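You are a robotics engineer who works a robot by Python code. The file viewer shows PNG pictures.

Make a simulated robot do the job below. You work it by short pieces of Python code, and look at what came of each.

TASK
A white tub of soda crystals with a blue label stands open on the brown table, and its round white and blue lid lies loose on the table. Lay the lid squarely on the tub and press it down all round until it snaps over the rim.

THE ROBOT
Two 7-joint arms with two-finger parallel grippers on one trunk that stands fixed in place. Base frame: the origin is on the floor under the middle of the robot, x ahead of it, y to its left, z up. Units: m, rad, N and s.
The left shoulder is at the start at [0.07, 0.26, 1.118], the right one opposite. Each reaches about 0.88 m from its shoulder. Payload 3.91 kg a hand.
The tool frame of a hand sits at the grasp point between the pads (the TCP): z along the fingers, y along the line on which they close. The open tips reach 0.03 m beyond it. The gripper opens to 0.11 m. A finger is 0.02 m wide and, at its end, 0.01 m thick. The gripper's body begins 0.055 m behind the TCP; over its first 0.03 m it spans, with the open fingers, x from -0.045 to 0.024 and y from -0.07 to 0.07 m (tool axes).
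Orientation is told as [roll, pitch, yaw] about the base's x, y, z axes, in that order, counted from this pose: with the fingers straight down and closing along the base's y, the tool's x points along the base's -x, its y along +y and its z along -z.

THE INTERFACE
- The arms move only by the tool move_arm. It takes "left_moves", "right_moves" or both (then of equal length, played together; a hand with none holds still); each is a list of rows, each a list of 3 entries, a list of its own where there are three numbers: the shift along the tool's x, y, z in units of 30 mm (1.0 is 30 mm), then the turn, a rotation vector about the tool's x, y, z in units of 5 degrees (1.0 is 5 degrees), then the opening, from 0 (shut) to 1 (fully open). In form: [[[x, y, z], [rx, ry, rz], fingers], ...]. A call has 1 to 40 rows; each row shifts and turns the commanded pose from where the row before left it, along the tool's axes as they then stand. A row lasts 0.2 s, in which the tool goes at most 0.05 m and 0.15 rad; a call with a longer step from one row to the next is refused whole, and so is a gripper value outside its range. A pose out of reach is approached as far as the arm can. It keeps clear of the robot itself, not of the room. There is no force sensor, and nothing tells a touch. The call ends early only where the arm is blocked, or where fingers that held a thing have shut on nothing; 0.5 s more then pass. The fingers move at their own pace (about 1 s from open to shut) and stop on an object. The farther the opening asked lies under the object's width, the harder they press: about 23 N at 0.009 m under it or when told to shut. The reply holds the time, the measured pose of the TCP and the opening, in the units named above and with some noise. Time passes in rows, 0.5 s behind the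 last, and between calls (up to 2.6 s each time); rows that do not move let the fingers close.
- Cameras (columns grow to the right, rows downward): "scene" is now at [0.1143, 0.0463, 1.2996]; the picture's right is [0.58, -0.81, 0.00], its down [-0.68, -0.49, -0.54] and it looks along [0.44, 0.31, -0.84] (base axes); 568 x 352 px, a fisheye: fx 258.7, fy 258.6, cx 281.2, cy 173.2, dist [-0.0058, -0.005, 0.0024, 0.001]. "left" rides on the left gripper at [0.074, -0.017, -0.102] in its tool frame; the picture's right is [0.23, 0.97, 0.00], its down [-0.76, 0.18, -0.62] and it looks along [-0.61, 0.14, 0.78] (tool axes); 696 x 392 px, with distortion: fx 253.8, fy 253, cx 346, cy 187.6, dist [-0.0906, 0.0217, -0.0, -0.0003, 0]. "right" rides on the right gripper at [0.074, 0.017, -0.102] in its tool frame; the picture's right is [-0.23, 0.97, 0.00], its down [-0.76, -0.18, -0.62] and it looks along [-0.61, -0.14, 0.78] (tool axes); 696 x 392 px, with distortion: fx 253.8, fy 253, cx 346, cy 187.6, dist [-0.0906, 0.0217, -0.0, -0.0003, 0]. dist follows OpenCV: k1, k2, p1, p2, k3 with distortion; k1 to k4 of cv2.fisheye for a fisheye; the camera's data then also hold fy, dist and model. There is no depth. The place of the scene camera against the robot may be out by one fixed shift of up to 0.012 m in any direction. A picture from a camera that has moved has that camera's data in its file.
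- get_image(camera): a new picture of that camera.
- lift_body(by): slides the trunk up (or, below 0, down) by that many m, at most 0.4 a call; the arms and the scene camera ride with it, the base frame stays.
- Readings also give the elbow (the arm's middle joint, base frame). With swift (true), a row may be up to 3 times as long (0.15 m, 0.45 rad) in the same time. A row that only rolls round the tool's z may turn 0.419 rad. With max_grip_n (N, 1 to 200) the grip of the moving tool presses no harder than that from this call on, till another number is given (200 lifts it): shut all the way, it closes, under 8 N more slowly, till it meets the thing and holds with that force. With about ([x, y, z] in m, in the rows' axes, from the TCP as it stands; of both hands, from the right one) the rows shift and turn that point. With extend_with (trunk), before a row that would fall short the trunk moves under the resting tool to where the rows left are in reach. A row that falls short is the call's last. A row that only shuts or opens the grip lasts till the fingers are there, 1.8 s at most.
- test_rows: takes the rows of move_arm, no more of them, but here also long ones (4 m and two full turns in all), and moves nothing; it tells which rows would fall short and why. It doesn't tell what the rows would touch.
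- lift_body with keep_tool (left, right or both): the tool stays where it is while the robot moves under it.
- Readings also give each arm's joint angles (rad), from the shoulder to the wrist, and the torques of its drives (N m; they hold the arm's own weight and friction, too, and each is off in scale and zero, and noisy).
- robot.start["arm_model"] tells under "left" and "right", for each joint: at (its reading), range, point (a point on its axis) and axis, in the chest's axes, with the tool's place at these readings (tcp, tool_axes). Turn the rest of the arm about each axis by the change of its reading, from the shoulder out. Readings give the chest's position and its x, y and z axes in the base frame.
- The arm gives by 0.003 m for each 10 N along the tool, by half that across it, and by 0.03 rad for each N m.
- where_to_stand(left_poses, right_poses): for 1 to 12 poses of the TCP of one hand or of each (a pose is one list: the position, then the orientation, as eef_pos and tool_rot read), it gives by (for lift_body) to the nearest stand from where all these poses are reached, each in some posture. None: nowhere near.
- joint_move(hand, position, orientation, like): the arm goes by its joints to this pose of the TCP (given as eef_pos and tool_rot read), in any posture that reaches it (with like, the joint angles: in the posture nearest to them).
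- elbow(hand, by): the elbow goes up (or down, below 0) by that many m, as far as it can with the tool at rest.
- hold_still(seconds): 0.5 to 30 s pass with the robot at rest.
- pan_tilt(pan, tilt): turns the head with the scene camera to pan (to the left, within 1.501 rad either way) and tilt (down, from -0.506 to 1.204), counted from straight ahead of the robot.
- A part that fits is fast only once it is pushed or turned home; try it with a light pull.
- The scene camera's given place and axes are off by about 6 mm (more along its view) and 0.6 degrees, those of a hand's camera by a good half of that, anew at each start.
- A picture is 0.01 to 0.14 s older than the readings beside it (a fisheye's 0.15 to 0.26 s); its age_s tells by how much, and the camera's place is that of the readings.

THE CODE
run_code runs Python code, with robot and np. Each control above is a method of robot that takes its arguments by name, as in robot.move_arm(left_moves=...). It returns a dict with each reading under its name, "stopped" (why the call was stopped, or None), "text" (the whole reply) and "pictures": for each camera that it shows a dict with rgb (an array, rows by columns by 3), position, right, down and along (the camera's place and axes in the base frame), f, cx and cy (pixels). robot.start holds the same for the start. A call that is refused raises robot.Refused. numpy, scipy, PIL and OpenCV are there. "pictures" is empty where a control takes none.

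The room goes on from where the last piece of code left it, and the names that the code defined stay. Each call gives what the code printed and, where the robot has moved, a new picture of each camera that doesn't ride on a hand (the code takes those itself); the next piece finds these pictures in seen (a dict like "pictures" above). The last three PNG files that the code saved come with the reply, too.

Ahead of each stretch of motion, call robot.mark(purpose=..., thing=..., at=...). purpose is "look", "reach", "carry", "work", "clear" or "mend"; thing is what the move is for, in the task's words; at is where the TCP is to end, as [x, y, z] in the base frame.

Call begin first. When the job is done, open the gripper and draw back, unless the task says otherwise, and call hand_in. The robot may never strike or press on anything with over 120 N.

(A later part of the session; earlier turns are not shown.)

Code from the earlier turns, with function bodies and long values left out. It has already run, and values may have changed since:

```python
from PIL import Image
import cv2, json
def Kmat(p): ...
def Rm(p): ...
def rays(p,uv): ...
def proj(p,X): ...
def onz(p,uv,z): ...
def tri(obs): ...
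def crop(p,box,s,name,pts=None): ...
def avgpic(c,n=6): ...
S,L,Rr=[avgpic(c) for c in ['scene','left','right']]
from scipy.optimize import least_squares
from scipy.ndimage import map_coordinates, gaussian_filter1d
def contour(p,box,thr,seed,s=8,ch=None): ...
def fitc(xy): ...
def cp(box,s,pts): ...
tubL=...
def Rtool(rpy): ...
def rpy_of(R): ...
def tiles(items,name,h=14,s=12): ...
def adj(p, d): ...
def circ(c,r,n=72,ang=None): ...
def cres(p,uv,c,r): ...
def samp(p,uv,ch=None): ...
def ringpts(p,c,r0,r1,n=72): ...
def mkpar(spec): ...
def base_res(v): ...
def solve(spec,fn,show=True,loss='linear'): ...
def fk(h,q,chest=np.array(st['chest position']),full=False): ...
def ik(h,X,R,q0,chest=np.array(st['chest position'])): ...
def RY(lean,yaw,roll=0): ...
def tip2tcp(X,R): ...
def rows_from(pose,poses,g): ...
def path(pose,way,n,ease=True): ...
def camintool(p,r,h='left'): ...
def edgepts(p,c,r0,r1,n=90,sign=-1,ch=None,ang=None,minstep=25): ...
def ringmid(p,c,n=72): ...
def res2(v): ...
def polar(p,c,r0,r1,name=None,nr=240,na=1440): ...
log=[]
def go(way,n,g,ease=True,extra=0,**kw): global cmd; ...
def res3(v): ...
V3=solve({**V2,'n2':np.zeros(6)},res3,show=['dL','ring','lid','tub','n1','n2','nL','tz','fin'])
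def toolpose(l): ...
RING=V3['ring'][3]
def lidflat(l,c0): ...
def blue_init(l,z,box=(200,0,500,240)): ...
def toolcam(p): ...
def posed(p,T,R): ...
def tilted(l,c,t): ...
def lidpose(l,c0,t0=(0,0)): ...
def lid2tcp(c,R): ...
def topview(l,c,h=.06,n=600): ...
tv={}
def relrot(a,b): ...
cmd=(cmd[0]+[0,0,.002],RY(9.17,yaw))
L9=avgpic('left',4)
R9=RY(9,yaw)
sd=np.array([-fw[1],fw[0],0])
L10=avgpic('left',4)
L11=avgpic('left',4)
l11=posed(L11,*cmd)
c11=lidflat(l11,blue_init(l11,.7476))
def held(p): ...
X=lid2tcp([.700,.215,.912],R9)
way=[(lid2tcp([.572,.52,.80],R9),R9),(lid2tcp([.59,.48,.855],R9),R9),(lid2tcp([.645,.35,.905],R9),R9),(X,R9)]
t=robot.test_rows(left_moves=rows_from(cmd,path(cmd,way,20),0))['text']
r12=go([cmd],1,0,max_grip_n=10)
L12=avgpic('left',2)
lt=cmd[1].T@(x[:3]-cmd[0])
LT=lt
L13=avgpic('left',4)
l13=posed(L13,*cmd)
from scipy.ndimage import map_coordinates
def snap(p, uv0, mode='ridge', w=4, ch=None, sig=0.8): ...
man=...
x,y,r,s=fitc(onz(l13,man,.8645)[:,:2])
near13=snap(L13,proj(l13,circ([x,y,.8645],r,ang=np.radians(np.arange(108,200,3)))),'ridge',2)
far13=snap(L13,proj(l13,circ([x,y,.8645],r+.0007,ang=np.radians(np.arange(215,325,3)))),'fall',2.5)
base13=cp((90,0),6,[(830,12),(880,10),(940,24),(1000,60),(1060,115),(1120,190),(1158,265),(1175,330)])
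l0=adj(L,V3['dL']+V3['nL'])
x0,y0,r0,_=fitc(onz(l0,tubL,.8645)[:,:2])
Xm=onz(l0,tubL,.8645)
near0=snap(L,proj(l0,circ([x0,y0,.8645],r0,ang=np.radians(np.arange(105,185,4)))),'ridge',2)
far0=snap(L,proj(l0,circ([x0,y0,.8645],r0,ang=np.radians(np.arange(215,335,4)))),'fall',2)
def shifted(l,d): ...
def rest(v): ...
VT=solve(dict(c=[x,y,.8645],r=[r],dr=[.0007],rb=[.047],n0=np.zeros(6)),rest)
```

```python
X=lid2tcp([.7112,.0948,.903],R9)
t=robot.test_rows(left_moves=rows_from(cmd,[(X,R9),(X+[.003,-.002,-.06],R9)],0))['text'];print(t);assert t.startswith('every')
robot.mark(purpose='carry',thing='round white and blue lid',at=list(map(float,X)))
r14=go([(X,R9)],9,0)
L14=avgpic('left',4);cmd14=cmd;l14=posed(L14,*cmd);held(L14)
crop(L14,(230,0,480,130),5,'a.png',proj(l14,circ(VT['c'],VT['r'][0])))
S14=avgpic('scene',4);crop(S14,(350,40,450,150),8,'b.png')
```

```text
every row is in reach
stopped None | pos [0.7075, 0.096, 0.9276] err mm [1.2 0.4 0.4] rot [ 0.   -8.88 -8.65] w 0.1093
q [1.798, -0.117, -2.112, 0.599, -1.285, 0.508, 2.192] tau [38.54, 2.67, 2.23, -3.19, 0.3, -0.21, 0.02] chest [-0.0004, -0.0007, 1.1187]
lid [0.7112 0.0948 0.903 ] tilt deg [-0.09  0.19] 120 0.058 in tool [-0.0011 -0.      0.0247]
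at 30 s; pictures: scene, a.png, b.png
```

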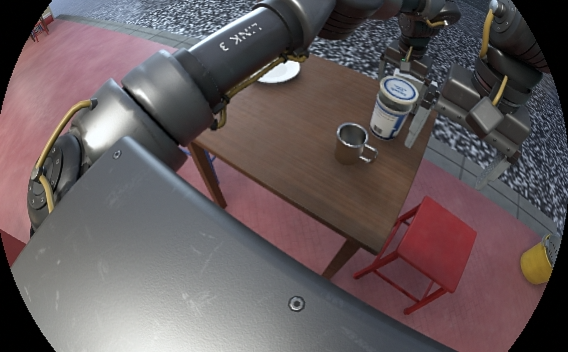

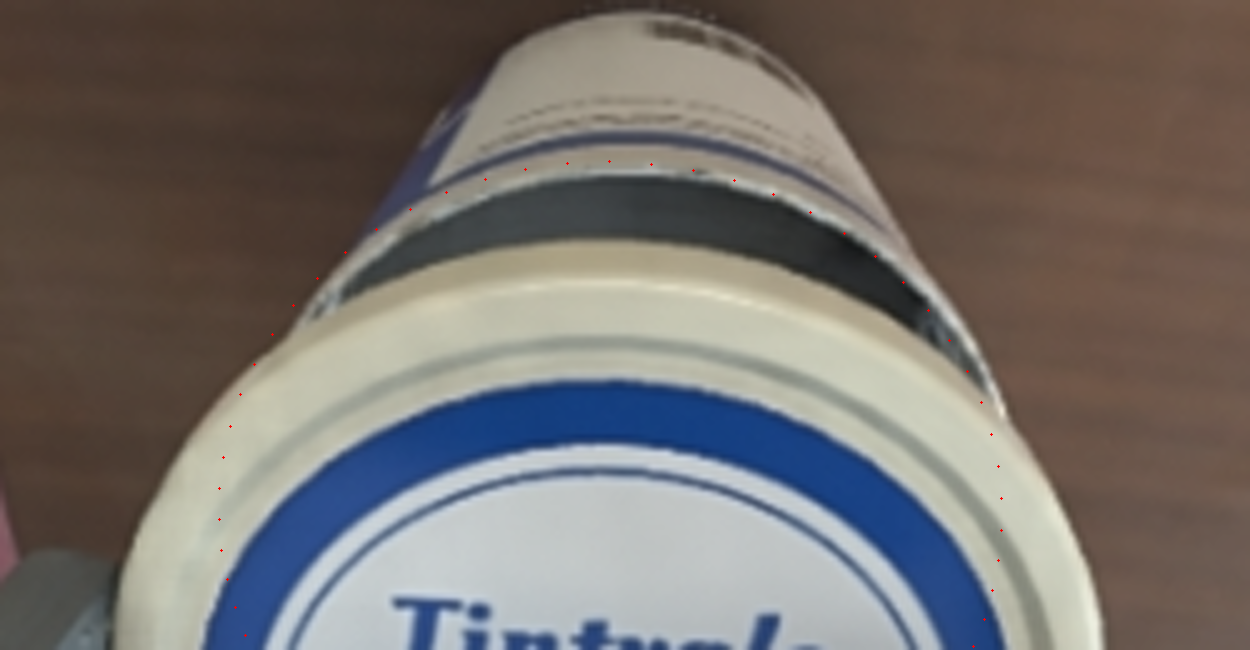

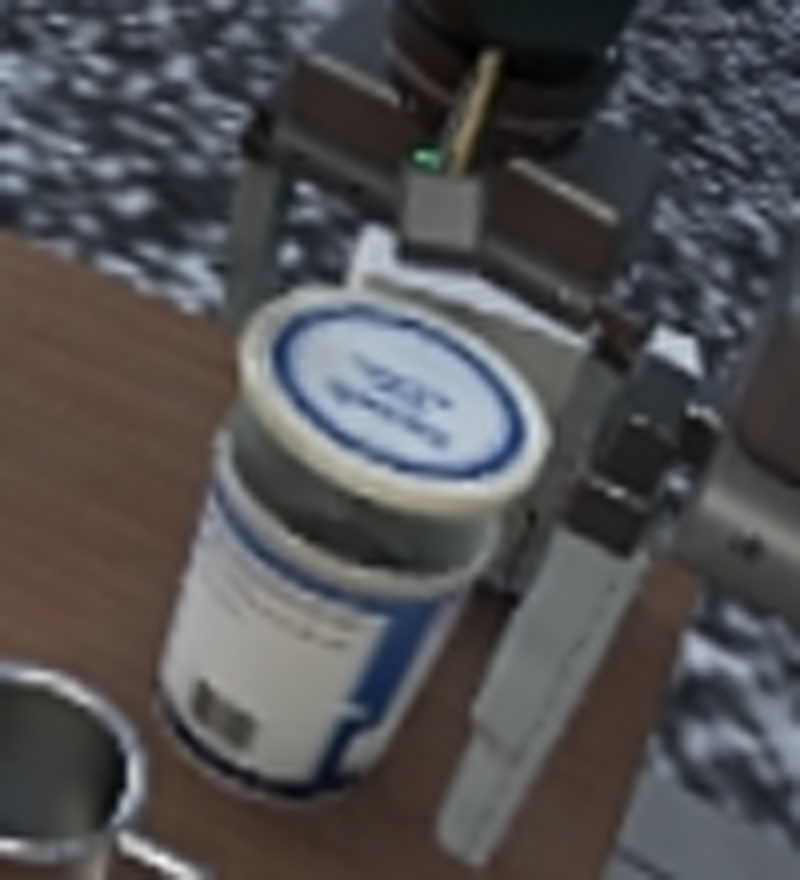

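```python
man=cp((230,0),5,[(315,310),(360,262),(420,215),(480,190),(540,176),(620,169),(700,174),(770,192),(850,230),(920,288),(965,345),(995,400)])
Xm=onz(l14,man,.863);x,y,r,s=fitc(Xm[:,:2]);print(x,y,r,s,np.degrees(np.arctan2(Xm[:,1]-y,Xm[:,0]-x)).round())
am=np.unwrap(np.arctan2(Xm[:,1]-y,Xm[:,0]-x))
near14=snap(L14,proj(l14,circ([x,y,.863],r,ang=np.linspace(am[0],am[-1],45))),'ridge',1.5)
# label band (upper edge of blue stripe) in both close views
def band(p,l,pts):
    Xm=onz(l,pts,.85);x,y,r,s=fitc(Xm[:,:2]);am=np.unwrap(np.arctan2(Xm[:,1]-y,Xm[:,0]-x))
    return snap(p,proj(l,circ([x,y,.85],r,ang=np.linspace(am[0],am[-1],30))),'fall',1.3,ch=0,sig=.5)
b14=band(L14,l14,cp((230,0),5,[(380,232),(440,194),(520,160),(620,144),(720,151),(800,178),(870,222)]))
b13=band(L13,l13,cp((90,0),6,[(440,180),(540,190),(650,225),(760,283),(850,355),(930,445),(1005,570)]))
base14=cp((230,0),5,[(588,7),(640,6),(690,10),(715,18)])
def rest2(v):
    a=adj(l0,v['n0']);b=adj(l13,v['n13']);d=adj(l14,np.r_[0,0,0,v['n14']]);c=v['c'];r=v['r'][0]
    o=[v['n0']/np.r_[[.001]*3,[.002]*3],v['n13']/np.r_[[.0005]*3,[.002]*3],v['n14']/.0015,(v['dr']-.0007)/.0003]
    o+=[cres(b,near13,c,r)/.5,cres(b,far13,c,r+v['dr'][0])/.5,cres(a,near0,c,r)/.7,(cres(a,far0,c,r+v['dr'][0])-.2)/.7,cres(d,near14,c,r)/.6]
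    o+=[cres(b,base13,np.r_[c[:2],.741],v['rb'][0])/1.,cres(d,base14,np.r_[c[:2],.741],v['rb'][0])/1.]
    o+=[cres(b,b13,np.r_[c[:2],v['band'][0]],v['band'][1])/.5,cres(d,b14,np.r_[c[:2],v['band'][0]],v['band'][1])/.5]
    return o
VT2=solve({**VT,'n13':np.zeros(6),'n14':np.zeros(3),'band':[.85,.0515]},rest2)
print([round(float(np.std(a)),2) for a in rest2(VT2)])
for rr in (.0515,.052,.0525):
    s=least_squares(lambda c:cres(l14,near14,np.r_[c,VT2['c'][2]],rr),VT2['c'][:2],x_scale=.001);print(rr,s.x,np.std(s.fun))
crop(L14,(230,0,480,130),5,'a.png',proj(l14,circ(VT2['c'],VT2['r'][0])));
```

```text
0.7109968259226439 0.09651970883674954 0.05155955067238953 0.0001850485190897843 [-130. -139. -149. -157. -164. -174.  176.  168.  157.  145.  135.  126.]
cost 55.4417445334168 251
c [0.7106 0.0966 0.8646] +- [0.0005 0.0003 0.0008]
r [0.0516] +- [0.0002]
dr [0.0003] +- [0.0002]
rb [0.046] +- [0.0005]
n0 [-0.0004  0.0009 -0.0005 -0.0015 -0.0018 -0.0017] +- [0.0009 0.0008 0.0009 0.0017 0.0014 0.0018]
n13 [ 0.0004  0.0004 -0.0001 -0.0009  0.0013  0.    ] +- [0.0004 0.0004 0.0004 0.0015 0.0016 0.0018]
n14 [ 0.     -0.0005 -0.0001] +- [0.0013 0.0015 0.0015]
band [0.8536 0.0512] +- [0.0009 0.0003]
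[0.63, 0.5, 0.13, 0.0, 0.27, 0.17, 0.29, 0.16, 0.81, 0.88, 0.3, 0.27, 0.33]
0.0515 [0.71054162 0.09668463] 0.49144534025136943
0.052 [0.71110399 0.09666823] 0.44701503574577206
0.0525 [0.71166551 0.0966518 ] 0.4359224290099234
at 30 s; pictures: a.png
```

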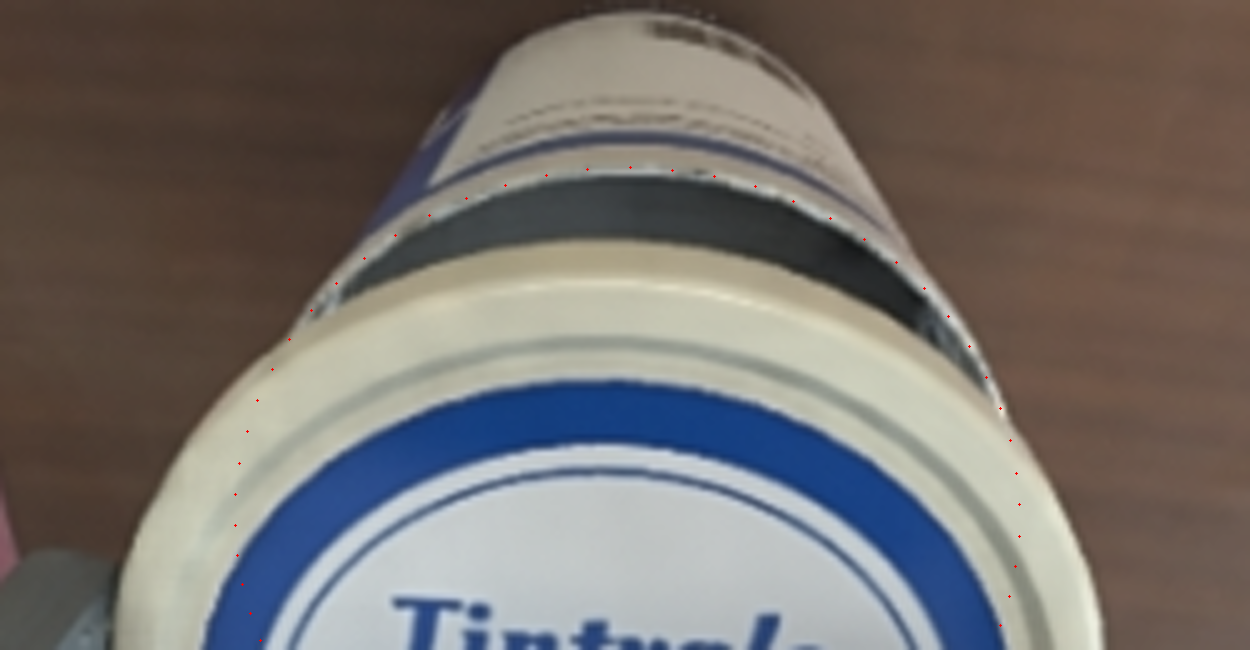

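```python
TC=np.array([.7108,.0966,.8646])
X=lid2tcp([TC[0],TC[1],.878],R9)
robot.mark(purpose='carry',thing='round white and blue lid',at=list(map(float,X)))
r15=go([(X,R9)],5,0)
L15=avgpic('left',4);cmd15=cmd;l15=posed(L15,*cmd);held(L15)
def tubpts(l,c=None):
    c=VT2['c'] if c is None else c;ang=np.radians(np.arange(110,240,4))
    return np.vstack([proj(l,circ(c,VT2['r'][0],ang=ang)),proj(l,circ(np.r_[c[:2],VT2['band'][0]],VT2['band'][1],ang=ang)),proj(l,circ(np.r_[c[:2],.741],VT2['rb'][0],ang=ang))])
a=crop(L15,(240,0,470,100),6,None,tubpts(l15));b=crop(L15,(240,0,470,100),6,None);Image.fromarray(np.vstack([a,b])).save('a.png')
```

```text
stopped None | pos [0.7062, 0.098, 0.9002] err mm [ 0.3  0.6 -2. ] rot [ 0.   -8.88 -8.65] w 0.1093
q [1.756, -0.094, -2.08, 0.63, -1.258, 0.443, 2.208] tau [38.91, 2.04, 2.88, -3.22, 0.37, -0.12, -0.06] chest [-0.0003, -0.0003, 1.1187]
lid [0.7108 0.0966 0.878 ] tilt deg [-0.09  0.19] 120 0.058 in tool [-0.0011 -0.      0.0247]
at 31 s; pictures: scene, a.png
```

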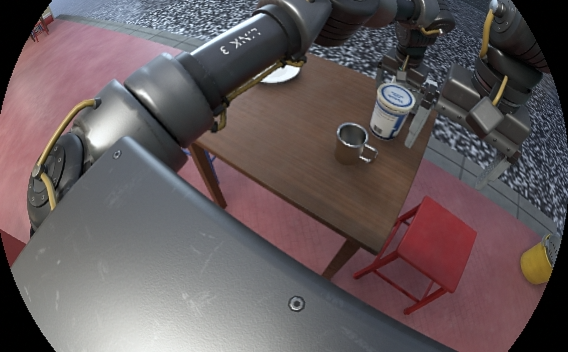

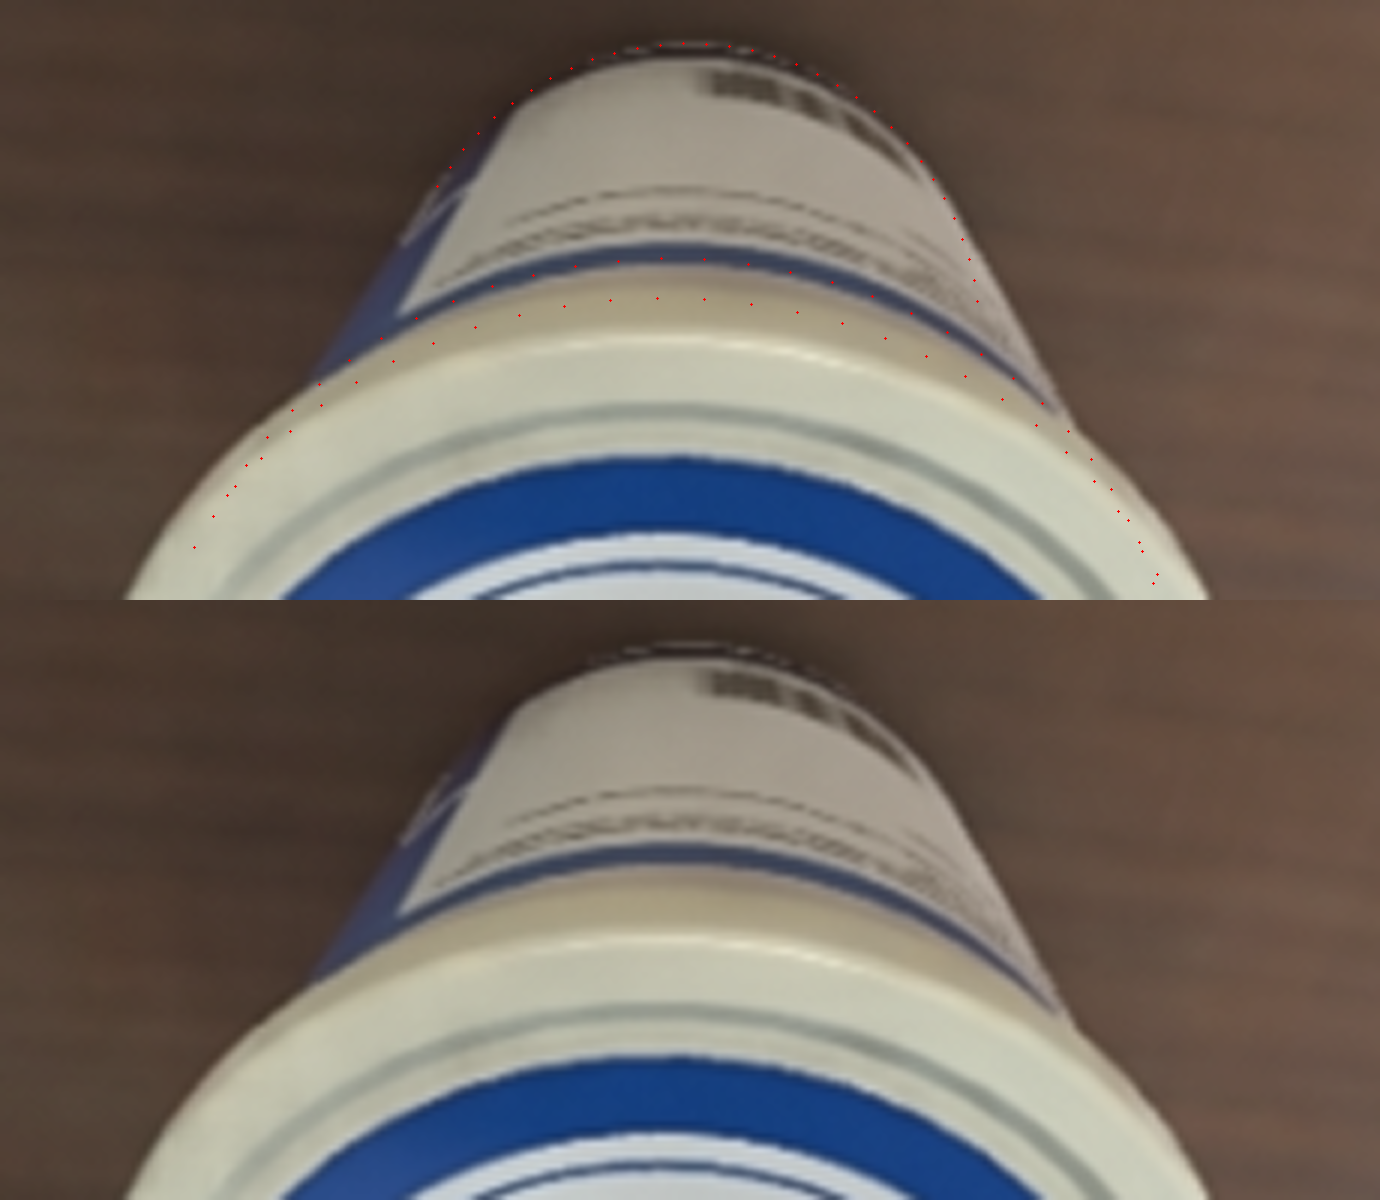

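```python
def cone(c,A,Z):
    r=np.interp(Z,[.741,VT2['band'][0]],[VT2['rb'][0],VT2['band'][1]])
    return np.c_[c[0]+r*np.cos(A),c[1]+r*np.sin(A),Z]
def gray(p,s=1.):
    g=p['rgbf'][...,0].astype(np.float32);return cv2.GaussianBlur(g,(0,0),s)
def track(la,lb,Xs,d0=np.zeros(3)):
    x=np.r_[d0,1,0,0,0]
    Xn=(Xs-Xs.mean(0))/(Xs.std(0)+1e-6)
    for s in (2.,1.):
        ga,gb=gray(la,s),gray(lb,s);ua=proj(la,Xs);a=map_coordinates(ga,ua.T[::-1],order=1)
        def f(x):
            ub=proj(lb,Xs+x[:3]);return (map_coordinates(gb,ub.T[::-1],order=1,mode='nearest')-(a*(x[3]+x[5]*Xn[:,1]+x[6]*(Xn[:,2]+Xn[:,0]))+x[4]))
        r=least_squares(f,x,x_scale=[.001]*3+[.1,10,.1,.1],loss='soft_l1',f_scale=3);x=r.x
    return x[:3],np.std(r.fun)
A,Z=np.meshgrid(np.radians(np.arange(150,218,.5)),np.arange(.748,.851,.001))
XL=cone(VT2['c'],A.ravel(),Z.ravel())
print('label shift',track(l14,l15,XL))
uu,vv=np.meshgrid(np.r_[np.arange(250,285,1.5),np.arange(440,600,1.5)],np.arange(4,60,1.))
XT=onz(l14,np.c_[uu.ravel(),vv.ravel()],.7405);print('table shift',track(l14,l15,XT))
for c,r in log[-3:]: print('fk-cmd',np.round((fk('left',r['left_joint angles'],np.array(r['chest position']))[0]-c[0])*1000,1))
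print(toolpose(adj(L14,V3['dL']))[0]-cmd14[0],toolpose(adj(L15,V3['dL']))[0]-cmd15[0])
def stripe(l,z,r,ang,mode):
    u=snap(l,proj(l,circ(np.r_[VT2['c'][:2],z],r,ang=np.radians(ang))),mode,2,ch=0,sig=.6)
    s=least_squares(lambda c:cres(l,u,np.r_[c,z],r),VT2['c'][:2],x_scale=.001,loss='soft_l1',f_scale=.3);return np.round(s.x,4),round(np.std(s.fun),2)
for l in (l14,l15): print(stripe(l,.8536,.0512,np.arange(145,220,1.5),'fall'),stripe(l,.8475,.0509,np.arange(148,208,1.5),'rise'))
```

```text
label shift (array([ 0.00014525, -0.0000384 ,  0.00123401]), np.float64(3.8025223596462308))
table shift (array([0.00035862, 0.00021186, 0.00068139]), np.float64(0.4907984234271485))
fk-cmd [ 0.8  0.4 -0.2]
fk-cmd [-0.5  0.3  0.4]
fk-cmd [ 0.1  0.8 -0.5]
[-0.00059598 -0.00118476 -0.00217441] [-0.00124415 -0.00032655 -0.0014232 ]
(array([0.7107, 0.0968]), np.float64(0.46)) (array([0.7105, 0.0969]), np.float64(0.11))
(array([0.7111, 0.0967]), np.float64(0.12)) (array([0.7109, 0.0967]), np.float64(0.11))
at 31 s; pictures: none, as the robot has not moved
```

```python
TC=np.array([.7108,.0967,.8646])
X=lid2tcp([TC[0],TC[1],.8665],R9)
robot.mark(purpose='carry',thing='round white and blue lid',at=list(map(float,X)))
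r16=go([(X,R9)],5,0)
A,Z=np.meshgrid(np.radians(np.arange(152,208,.5)),np.arange(.748,.846,.001));XL2=cone(VT2['c'],A.ravel(),Z.ravel())
def check(name='a.png'):
    p=avgpic('left',3);l=posed(p,*cmd);x=held(p)
    d=track(l15,l,XL2);t=track(l15,l,XT)
    print('label shift',np.round(d[0]*1000,2),round(d[1],2),'table shift',np.round(t[0]*1000,2),round(t[1],2),'lid rel. to tub',np.round((x[:3]-d[0]-TC)*1000,2))
    crop(p,(220,0,480,230),5,name);return p
L16=check()
S16=avgpic('scene',4);crop(S16,(350,60,440,150),9,'b.png');
```

```text
stopped None | pos [0.7068, 0.0988, 0.8927] err mm [0.9 1.3 2. ] rot [ 0.   -9.   -8.65] w 0.1093
q [1.738, -0.093, -2.077, 0.627, -1.248, 0.431, 2.21] tau [34.26, 2.11, 2.05, -2.77, 0.14, -0.12, 0.0] chest [-0.0009, -0.0006, 1.1188]
lid [0.7108 0.0967 0.8665] tilt deg [-0.09  0.19] 120 0.058 in tool [-0.0011 -0.      0.0247]
label shift [ 0.43 -0.02 -2.86] 2.17 table shift [-0.46  0.02 -2.36] 0.39 lid rel. to tub [-0.43  0.03  4.74]
at 32 s; pictures: scene, a.png, b.png
```

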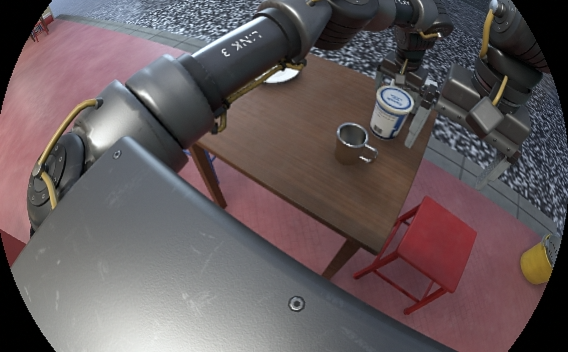

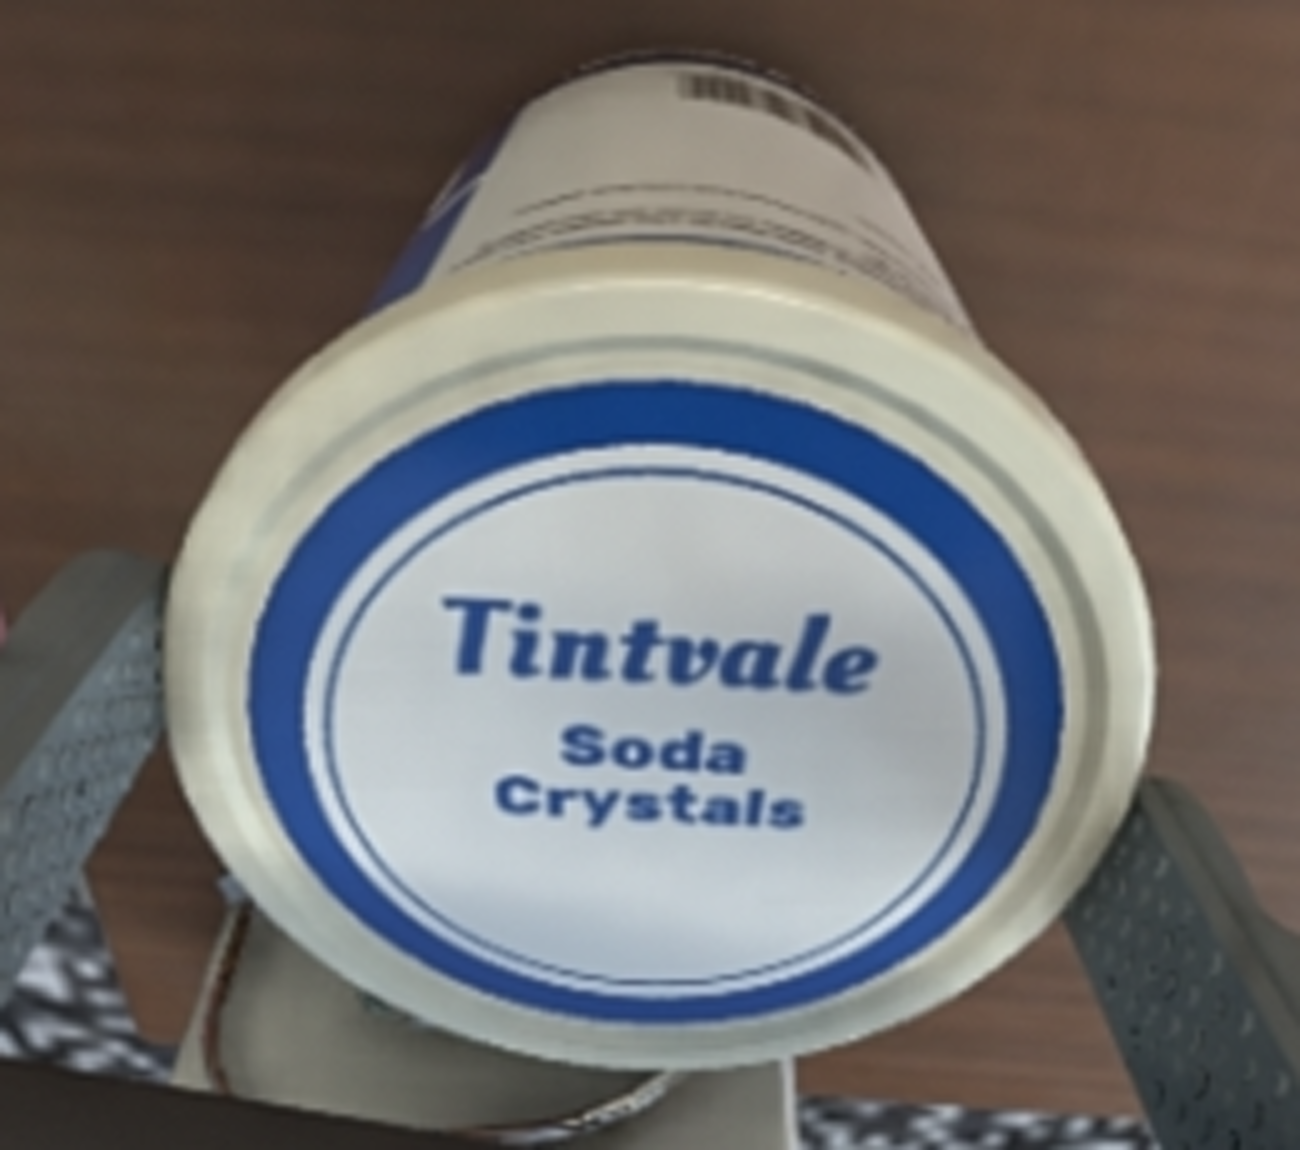

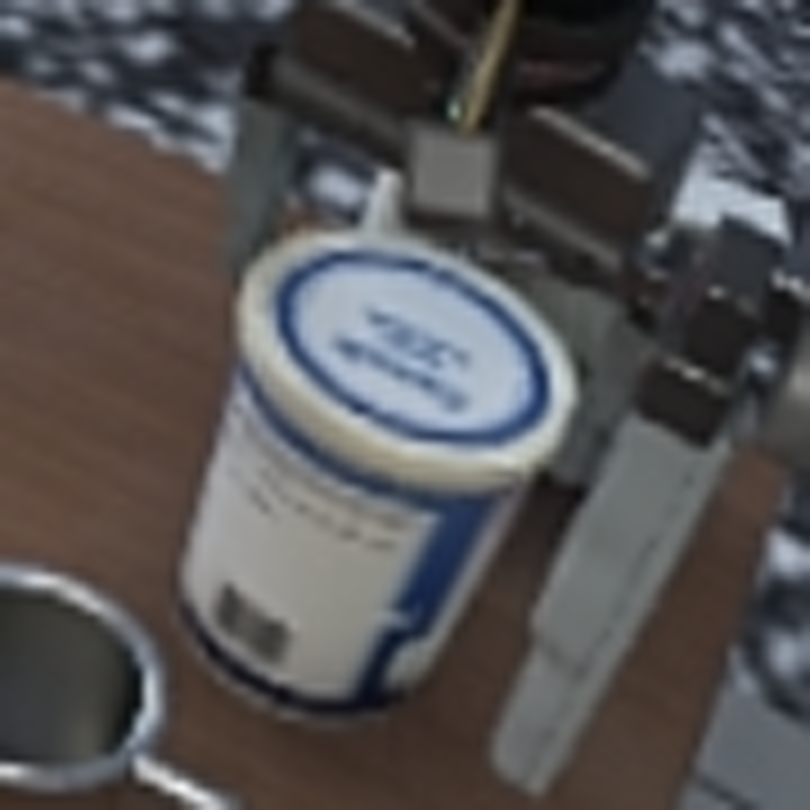

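```python
X=lid2tcp([TC[0],TC[1],.8585],R9)
robot.mark(purpose='work',thing='round white and blue lid',at=list(map(float,X)))
r17=go([(X,R9)],5,0,max_grip_n=20)
L17=check()
S17=avgpic('scene',4);crop(S17,(350,60,440,150),9,'b.png');
```

```text
stopped None | pos [0.7047, 0.0986, 0.89] err mm [-1.2  1.1  7.3] rot [ 0.   -9.34 -8.65] w 0.1093
q [1.735, -0.089, -2.07, 0.634, -1.243, 0.417, 2.213] tau [24.32, 1.9, 2.08, -1.32, 0.17, 0.03, 0.06] chest [-0.0019, -0.0004, 1.1191]
lid [0.7108 0.0967 0.8585] tilt deg [-0.04  0.57] 120 0.058 in tool [-0.0011 -0.      0.0246]
label shift [-0.53 -0.12 -5.39] 2.78 table shift [-0.63  0.46 -9.14] 0.4 lid rel. to tub [ 0.54  0.12 -0.67]
at 34 s; pictures: scene, a.png, b.png
```

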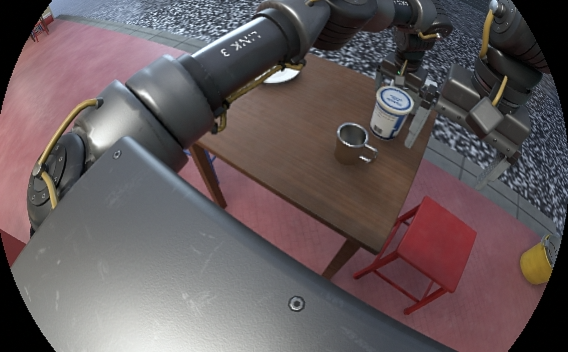

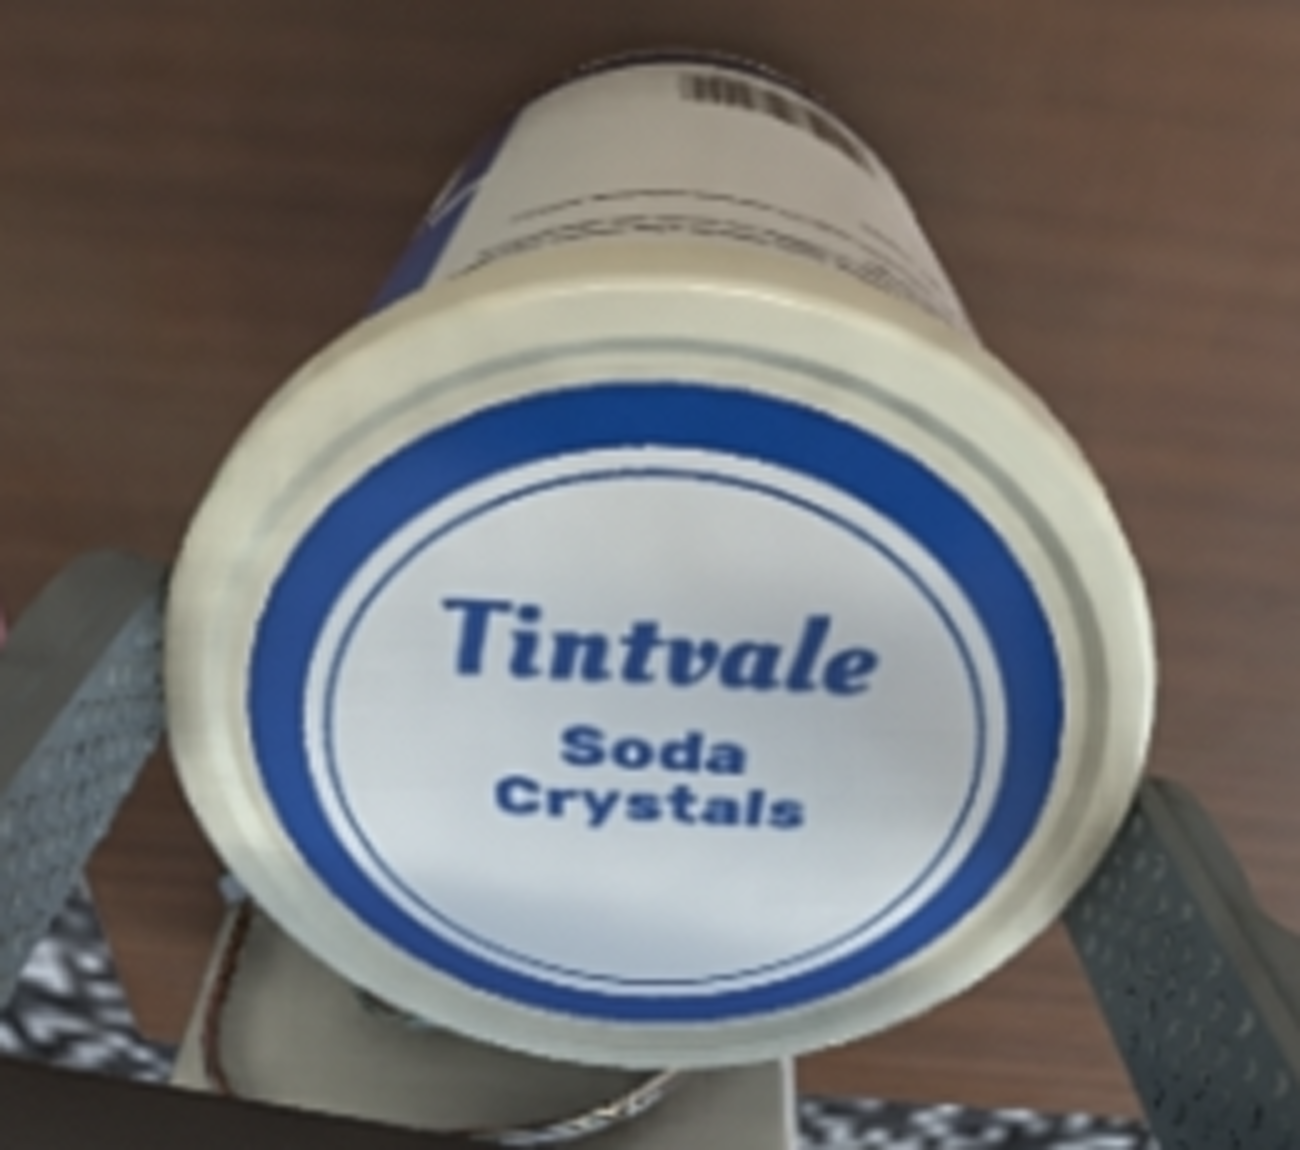

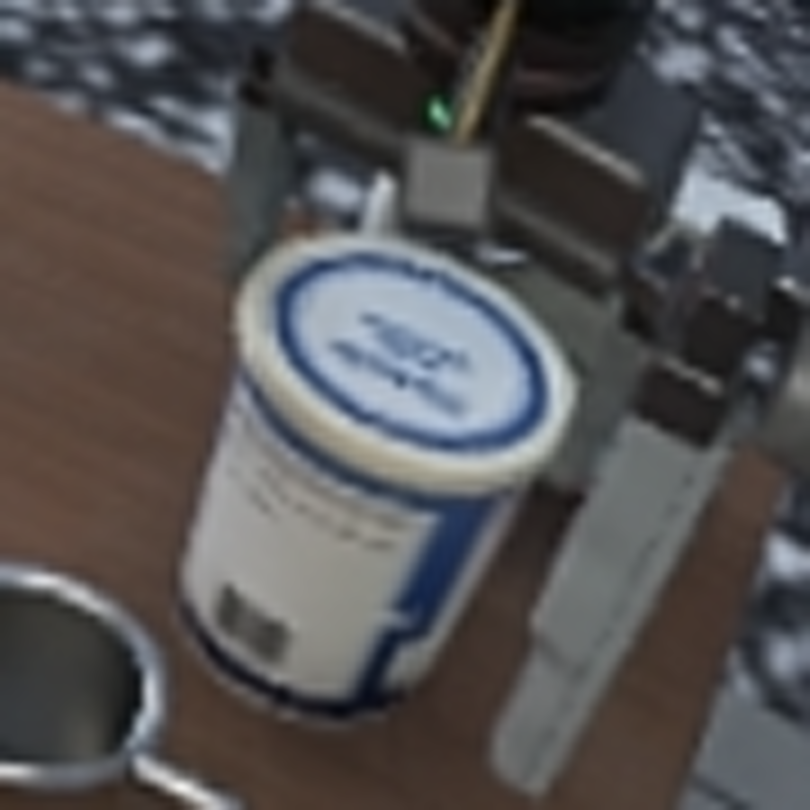

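```python
for c,r in log[-4:]:
    x,R=fk('left',r['left_joint angles'],np.array(r['chest position']));print('fk lid',np.round(x+R@LT,4),np.round(np.degrees(rpy_of(R)),2),'reading lid',np.round(np.array(r['left_eef_pos'])+Rtool(r['left_tool_rot'])@LT,4))
def scenering(p,z):
    s=adj({**p,**{k:S[k] for k in('position','right','down','along')}},V3['dS']);c=np.array([.709,.098,z])
    for w in (3,1.5,1):
        u=snap({'rgb':255-p['rgbf']},proj(s,circ(c,RING)),'ridge',w,ch=0,sig=.7)
        c=least_squares(lambda c:np.r_[cres(s,u,c,RING),(c[0]-.709)*1e5],c,x_scale=.001,loss='soft_l1',f_scale=.3).x
    return np.round(c,4),np.round(proj(s,c)[0],2)
def bgshift(a,b,box):
    x0,y0,x1,y1=box;A=a['rgbf'].mean(2)[y0:y1,x0:x1].astype(np.float32);B=b['rgbf'].mean(2)[y0:y1,x0:x1].astype(np.float32)
    return np.round(cv2.findTransformECC(A,B,np.eye(2,3,dtype=np.float32),cv2.MOTION_TRANSLATION,(3,100,1e-6),None,3)[1][:,2],2)
for p,z in((S14,.903),(S16,.869),(S17,.866)): print(scenering(p,z),'mug',bgshift(S,p,(330,118,368,152)),'tub base',bgshift(S,p,(370,120,400,143)))
a=crop(L16,(280,0,430,75),8,None);b=crop(L17,(280,0,430,75),8,None);Image.fromarray(np.vstack([a,b])).save('a.png')
```

```text
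fk lid [0.7107 0.0951 0.9034] [ 0.03 -8.87 -8.74] reading lid [0.7123 0.0952 0.9034]
fk lid [0.7109 0.0974 0.8775] [ 0.02 -8.98 -8.76] reading lid [0.711  0.0972 0.876 ]
fk lid [0.7102 0.097  0.8674] [-0.08 -8.89 -8.66] reading lid [0.7117 0.098  0.8685]
fk lid [0.7102 0.0971 0.8661] [-0.02 -9.24 -8.73] reading lid [0.7097 0.0978 0.8658]
(array([0.709 , 0.0974, 0.9022]), array([399.48,  88.21])) mug [-0.14  0.14] tub base [-0.12  0.11]
(array([0.709 , 0.0982, 0.8672]), array([395.5,  97.8])) mug [-0.15  0.09] tub base [0.01 0.01]
(array([0.709 , 0.0982, 0.8652]), array([395.3 ,  98.33])) mug [0.04 0.08] tub base [-0.03  0.04]
at 34 s; pictures: a.png
```

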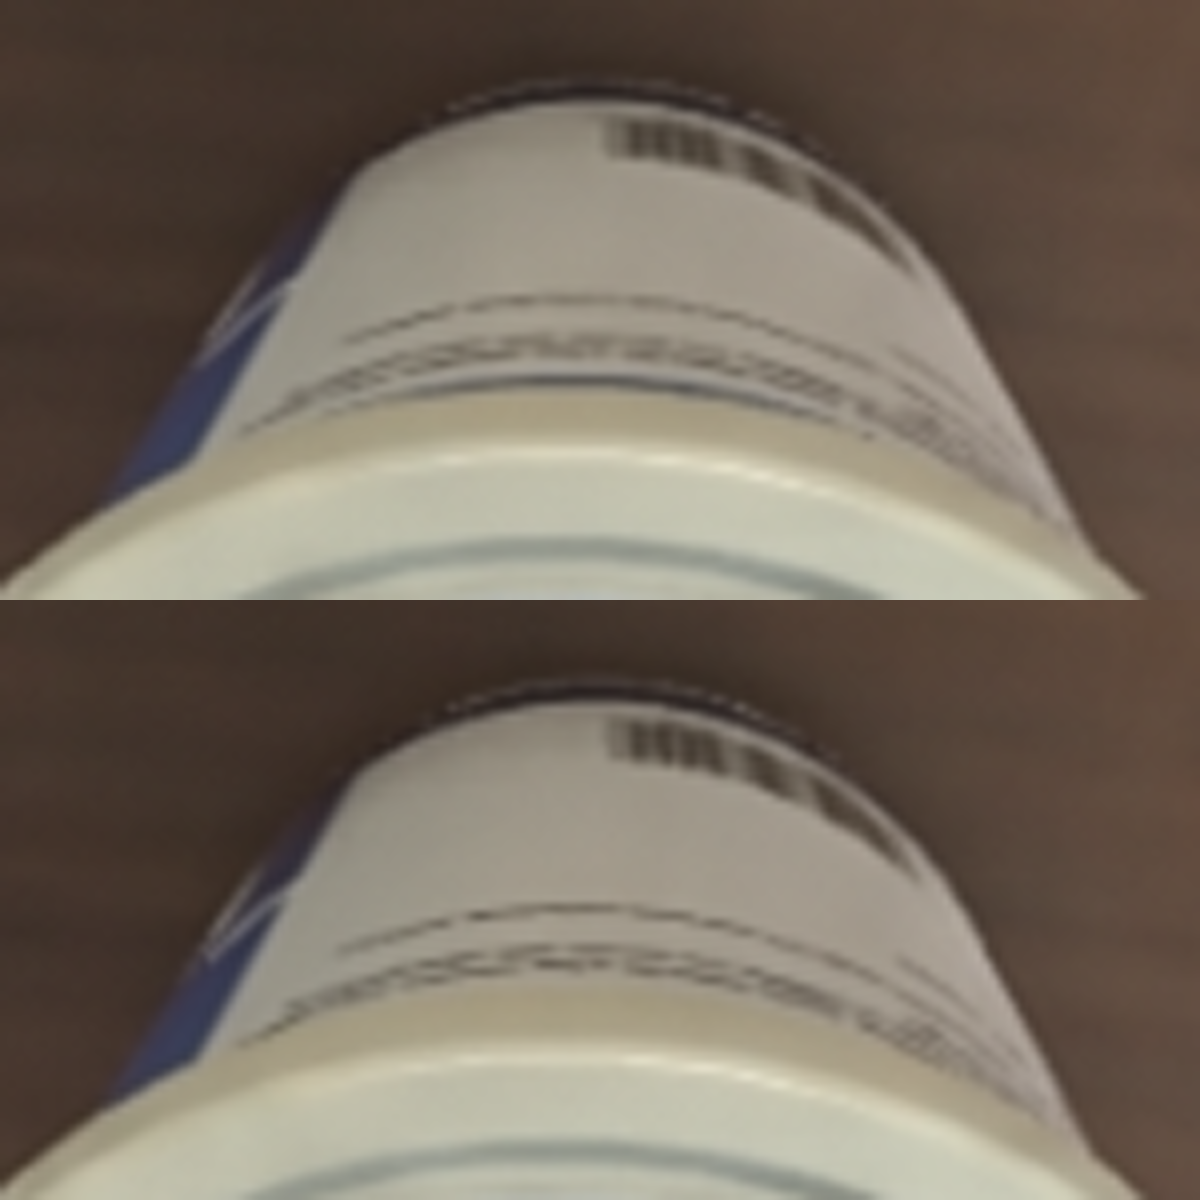

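```python
X=lid2tcp([TC[0]+.0003,TC[1],.8538],R9)
robot.mark(purpose='work',thing='round white and blue lid',at=list(map(float,X)))
r18=go([(X,R9)],3,0)
L18=avgpic('left',3);held(L18);S18=avgpic('scene',4)
x,R=fk('left',r18['left_joint angles'],np.array(r18['chest position']));print('fk lid',np.round(x+R@LT,4))
print(scenering(S18,.866),'mug',bgshift(S,S18,(330,118,368,152)),'tub base',bgshift(S,S18,(370,120,400,143)))
a=crop(L17,(280,0,430,75),8,None);b=crop(L18,(280,0,430,75),8,None);Image.fromarray(np.vstack([a,b])).save('a.png')
crop(S18,(350,60,440,150),9,'b.png');
```

```text
stopped None | pos [0.7057, 0.0991, 0.8883] err mm [-0.5  1.6 10.3] rot [ 0.   -9.57 -8.71] w 0.1097
q [1.73, -0.089, -2.072, 0.628, -1.239, 0.414, 2.211] tau [18.49, 1.91, 1.26, -1.22, 0.12, -0.19, 0.07] chest [-0.0036, -0.0005, 1.1183]
lid [0.711  0.0967 0.855 ] tilt deg [-0.06  0.78] 120 0.062 in tool [-0.0011 -0.      0.0235]
fk lid [0.7099 0.0984 0.8629]
(array([0.709 , 0.098 , 0.8651]), array([395.35,  98.4 ])) mug [0.18 0.02] tub base [0.03 0.06]
at 35 s; pictures: scene, a.png, b.png
```

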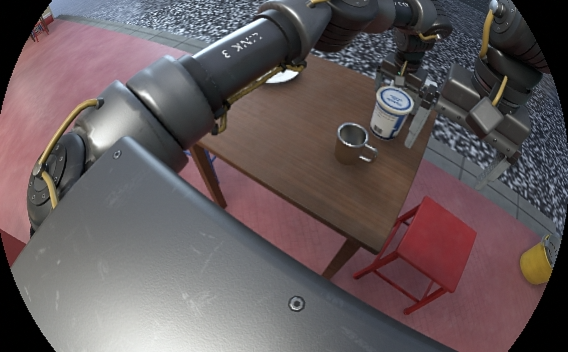

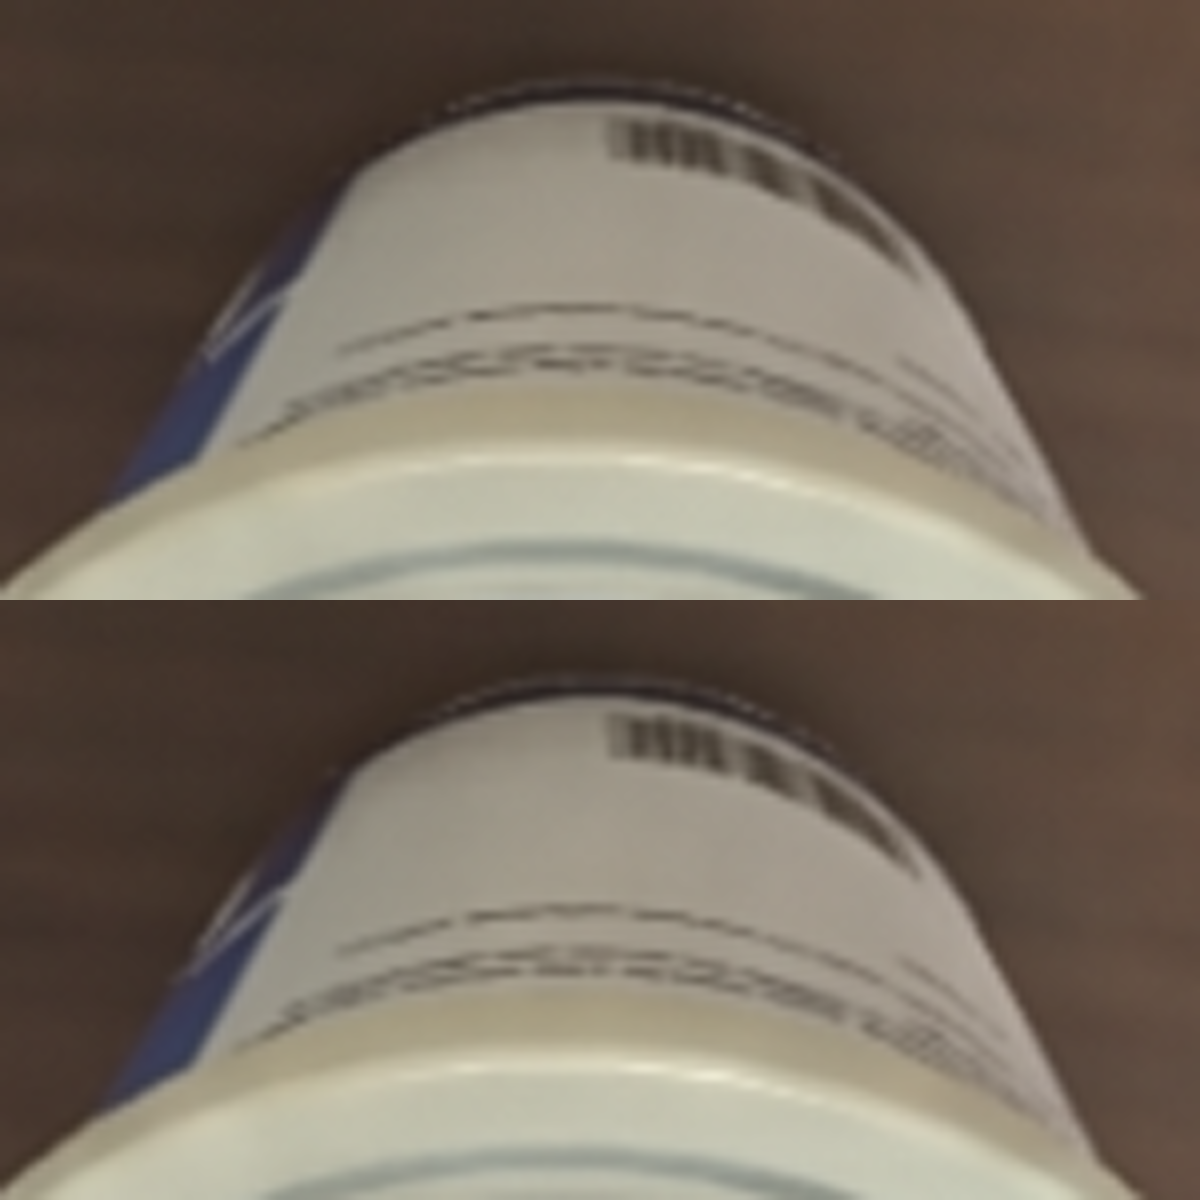

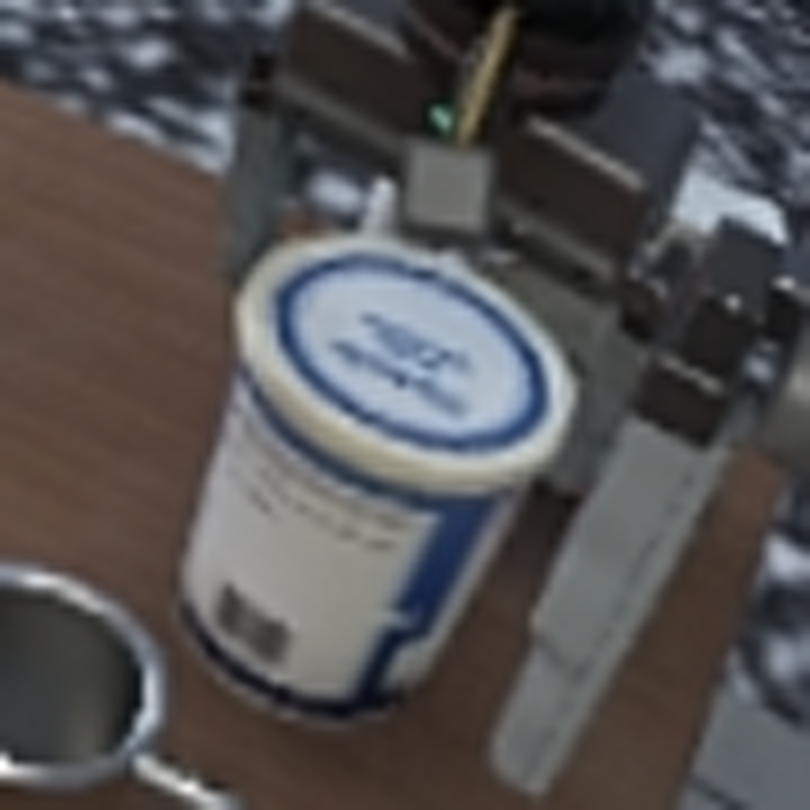

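```python
LT=np.array([-.0011,0,.0233])
X=lid2tcp([TC[0],TC[1],.8708],R9)
robot.mark(purpose='work',thing='round white and blue lid',at=list(map(float,X)))
r19=go([(X,R9)],5,0)
L19=avgpic('left',3);x19=held(L19);S19=avgpic('scene',4)
x,R=fk('left',r19['left_joint angles'],np.array(r19['chest position']));print('fk lid',np.round(x+R@LT,4))
print(scenering(S19,.869),'mug',bgshift(S,S19,(330,118,368,152)),'tub base',bgshift(S,S19,(370,120,400,143)))
a=crop(L18,(280,0,430,75),8,None);b=crop(L19,(280,0,430,75),8,None);Image.fromarray(np.vstack([a,b])).save('a.png')
crop(S19,(350,60,440,150),9,'b.png');
```

```text
stopped None | pos [0.7068, 0.0974, 0.8902] err mm [ 0.7 -0.  -3.4] rot [ 0.   -9.   -8.77] w 0.1094
q [1.735, -0.098, -2.075, 0.614, -1.253, 0.431, 2.201] tau [43.41, 1.65, 2.64, -3.57, 0.45, -0.23, 0.07] chest [0.0009, -0.0005, 1.1175]
lid [0.7108 0.0967 0.8712] tilt deg [0.02 0.77] 120 0.064 in tool [-0.0011 -0.      0.0229]
fk lid [0.7122 0.0968 0.8674]
(array([0.709 , 0.0979, 0.8679]), array([395.7 ,  97.67])) mug [-0.19  0.1 ] tub base [ 0.27 -0.23]
at 36 s; pictures: scene, a.png, b.png
```

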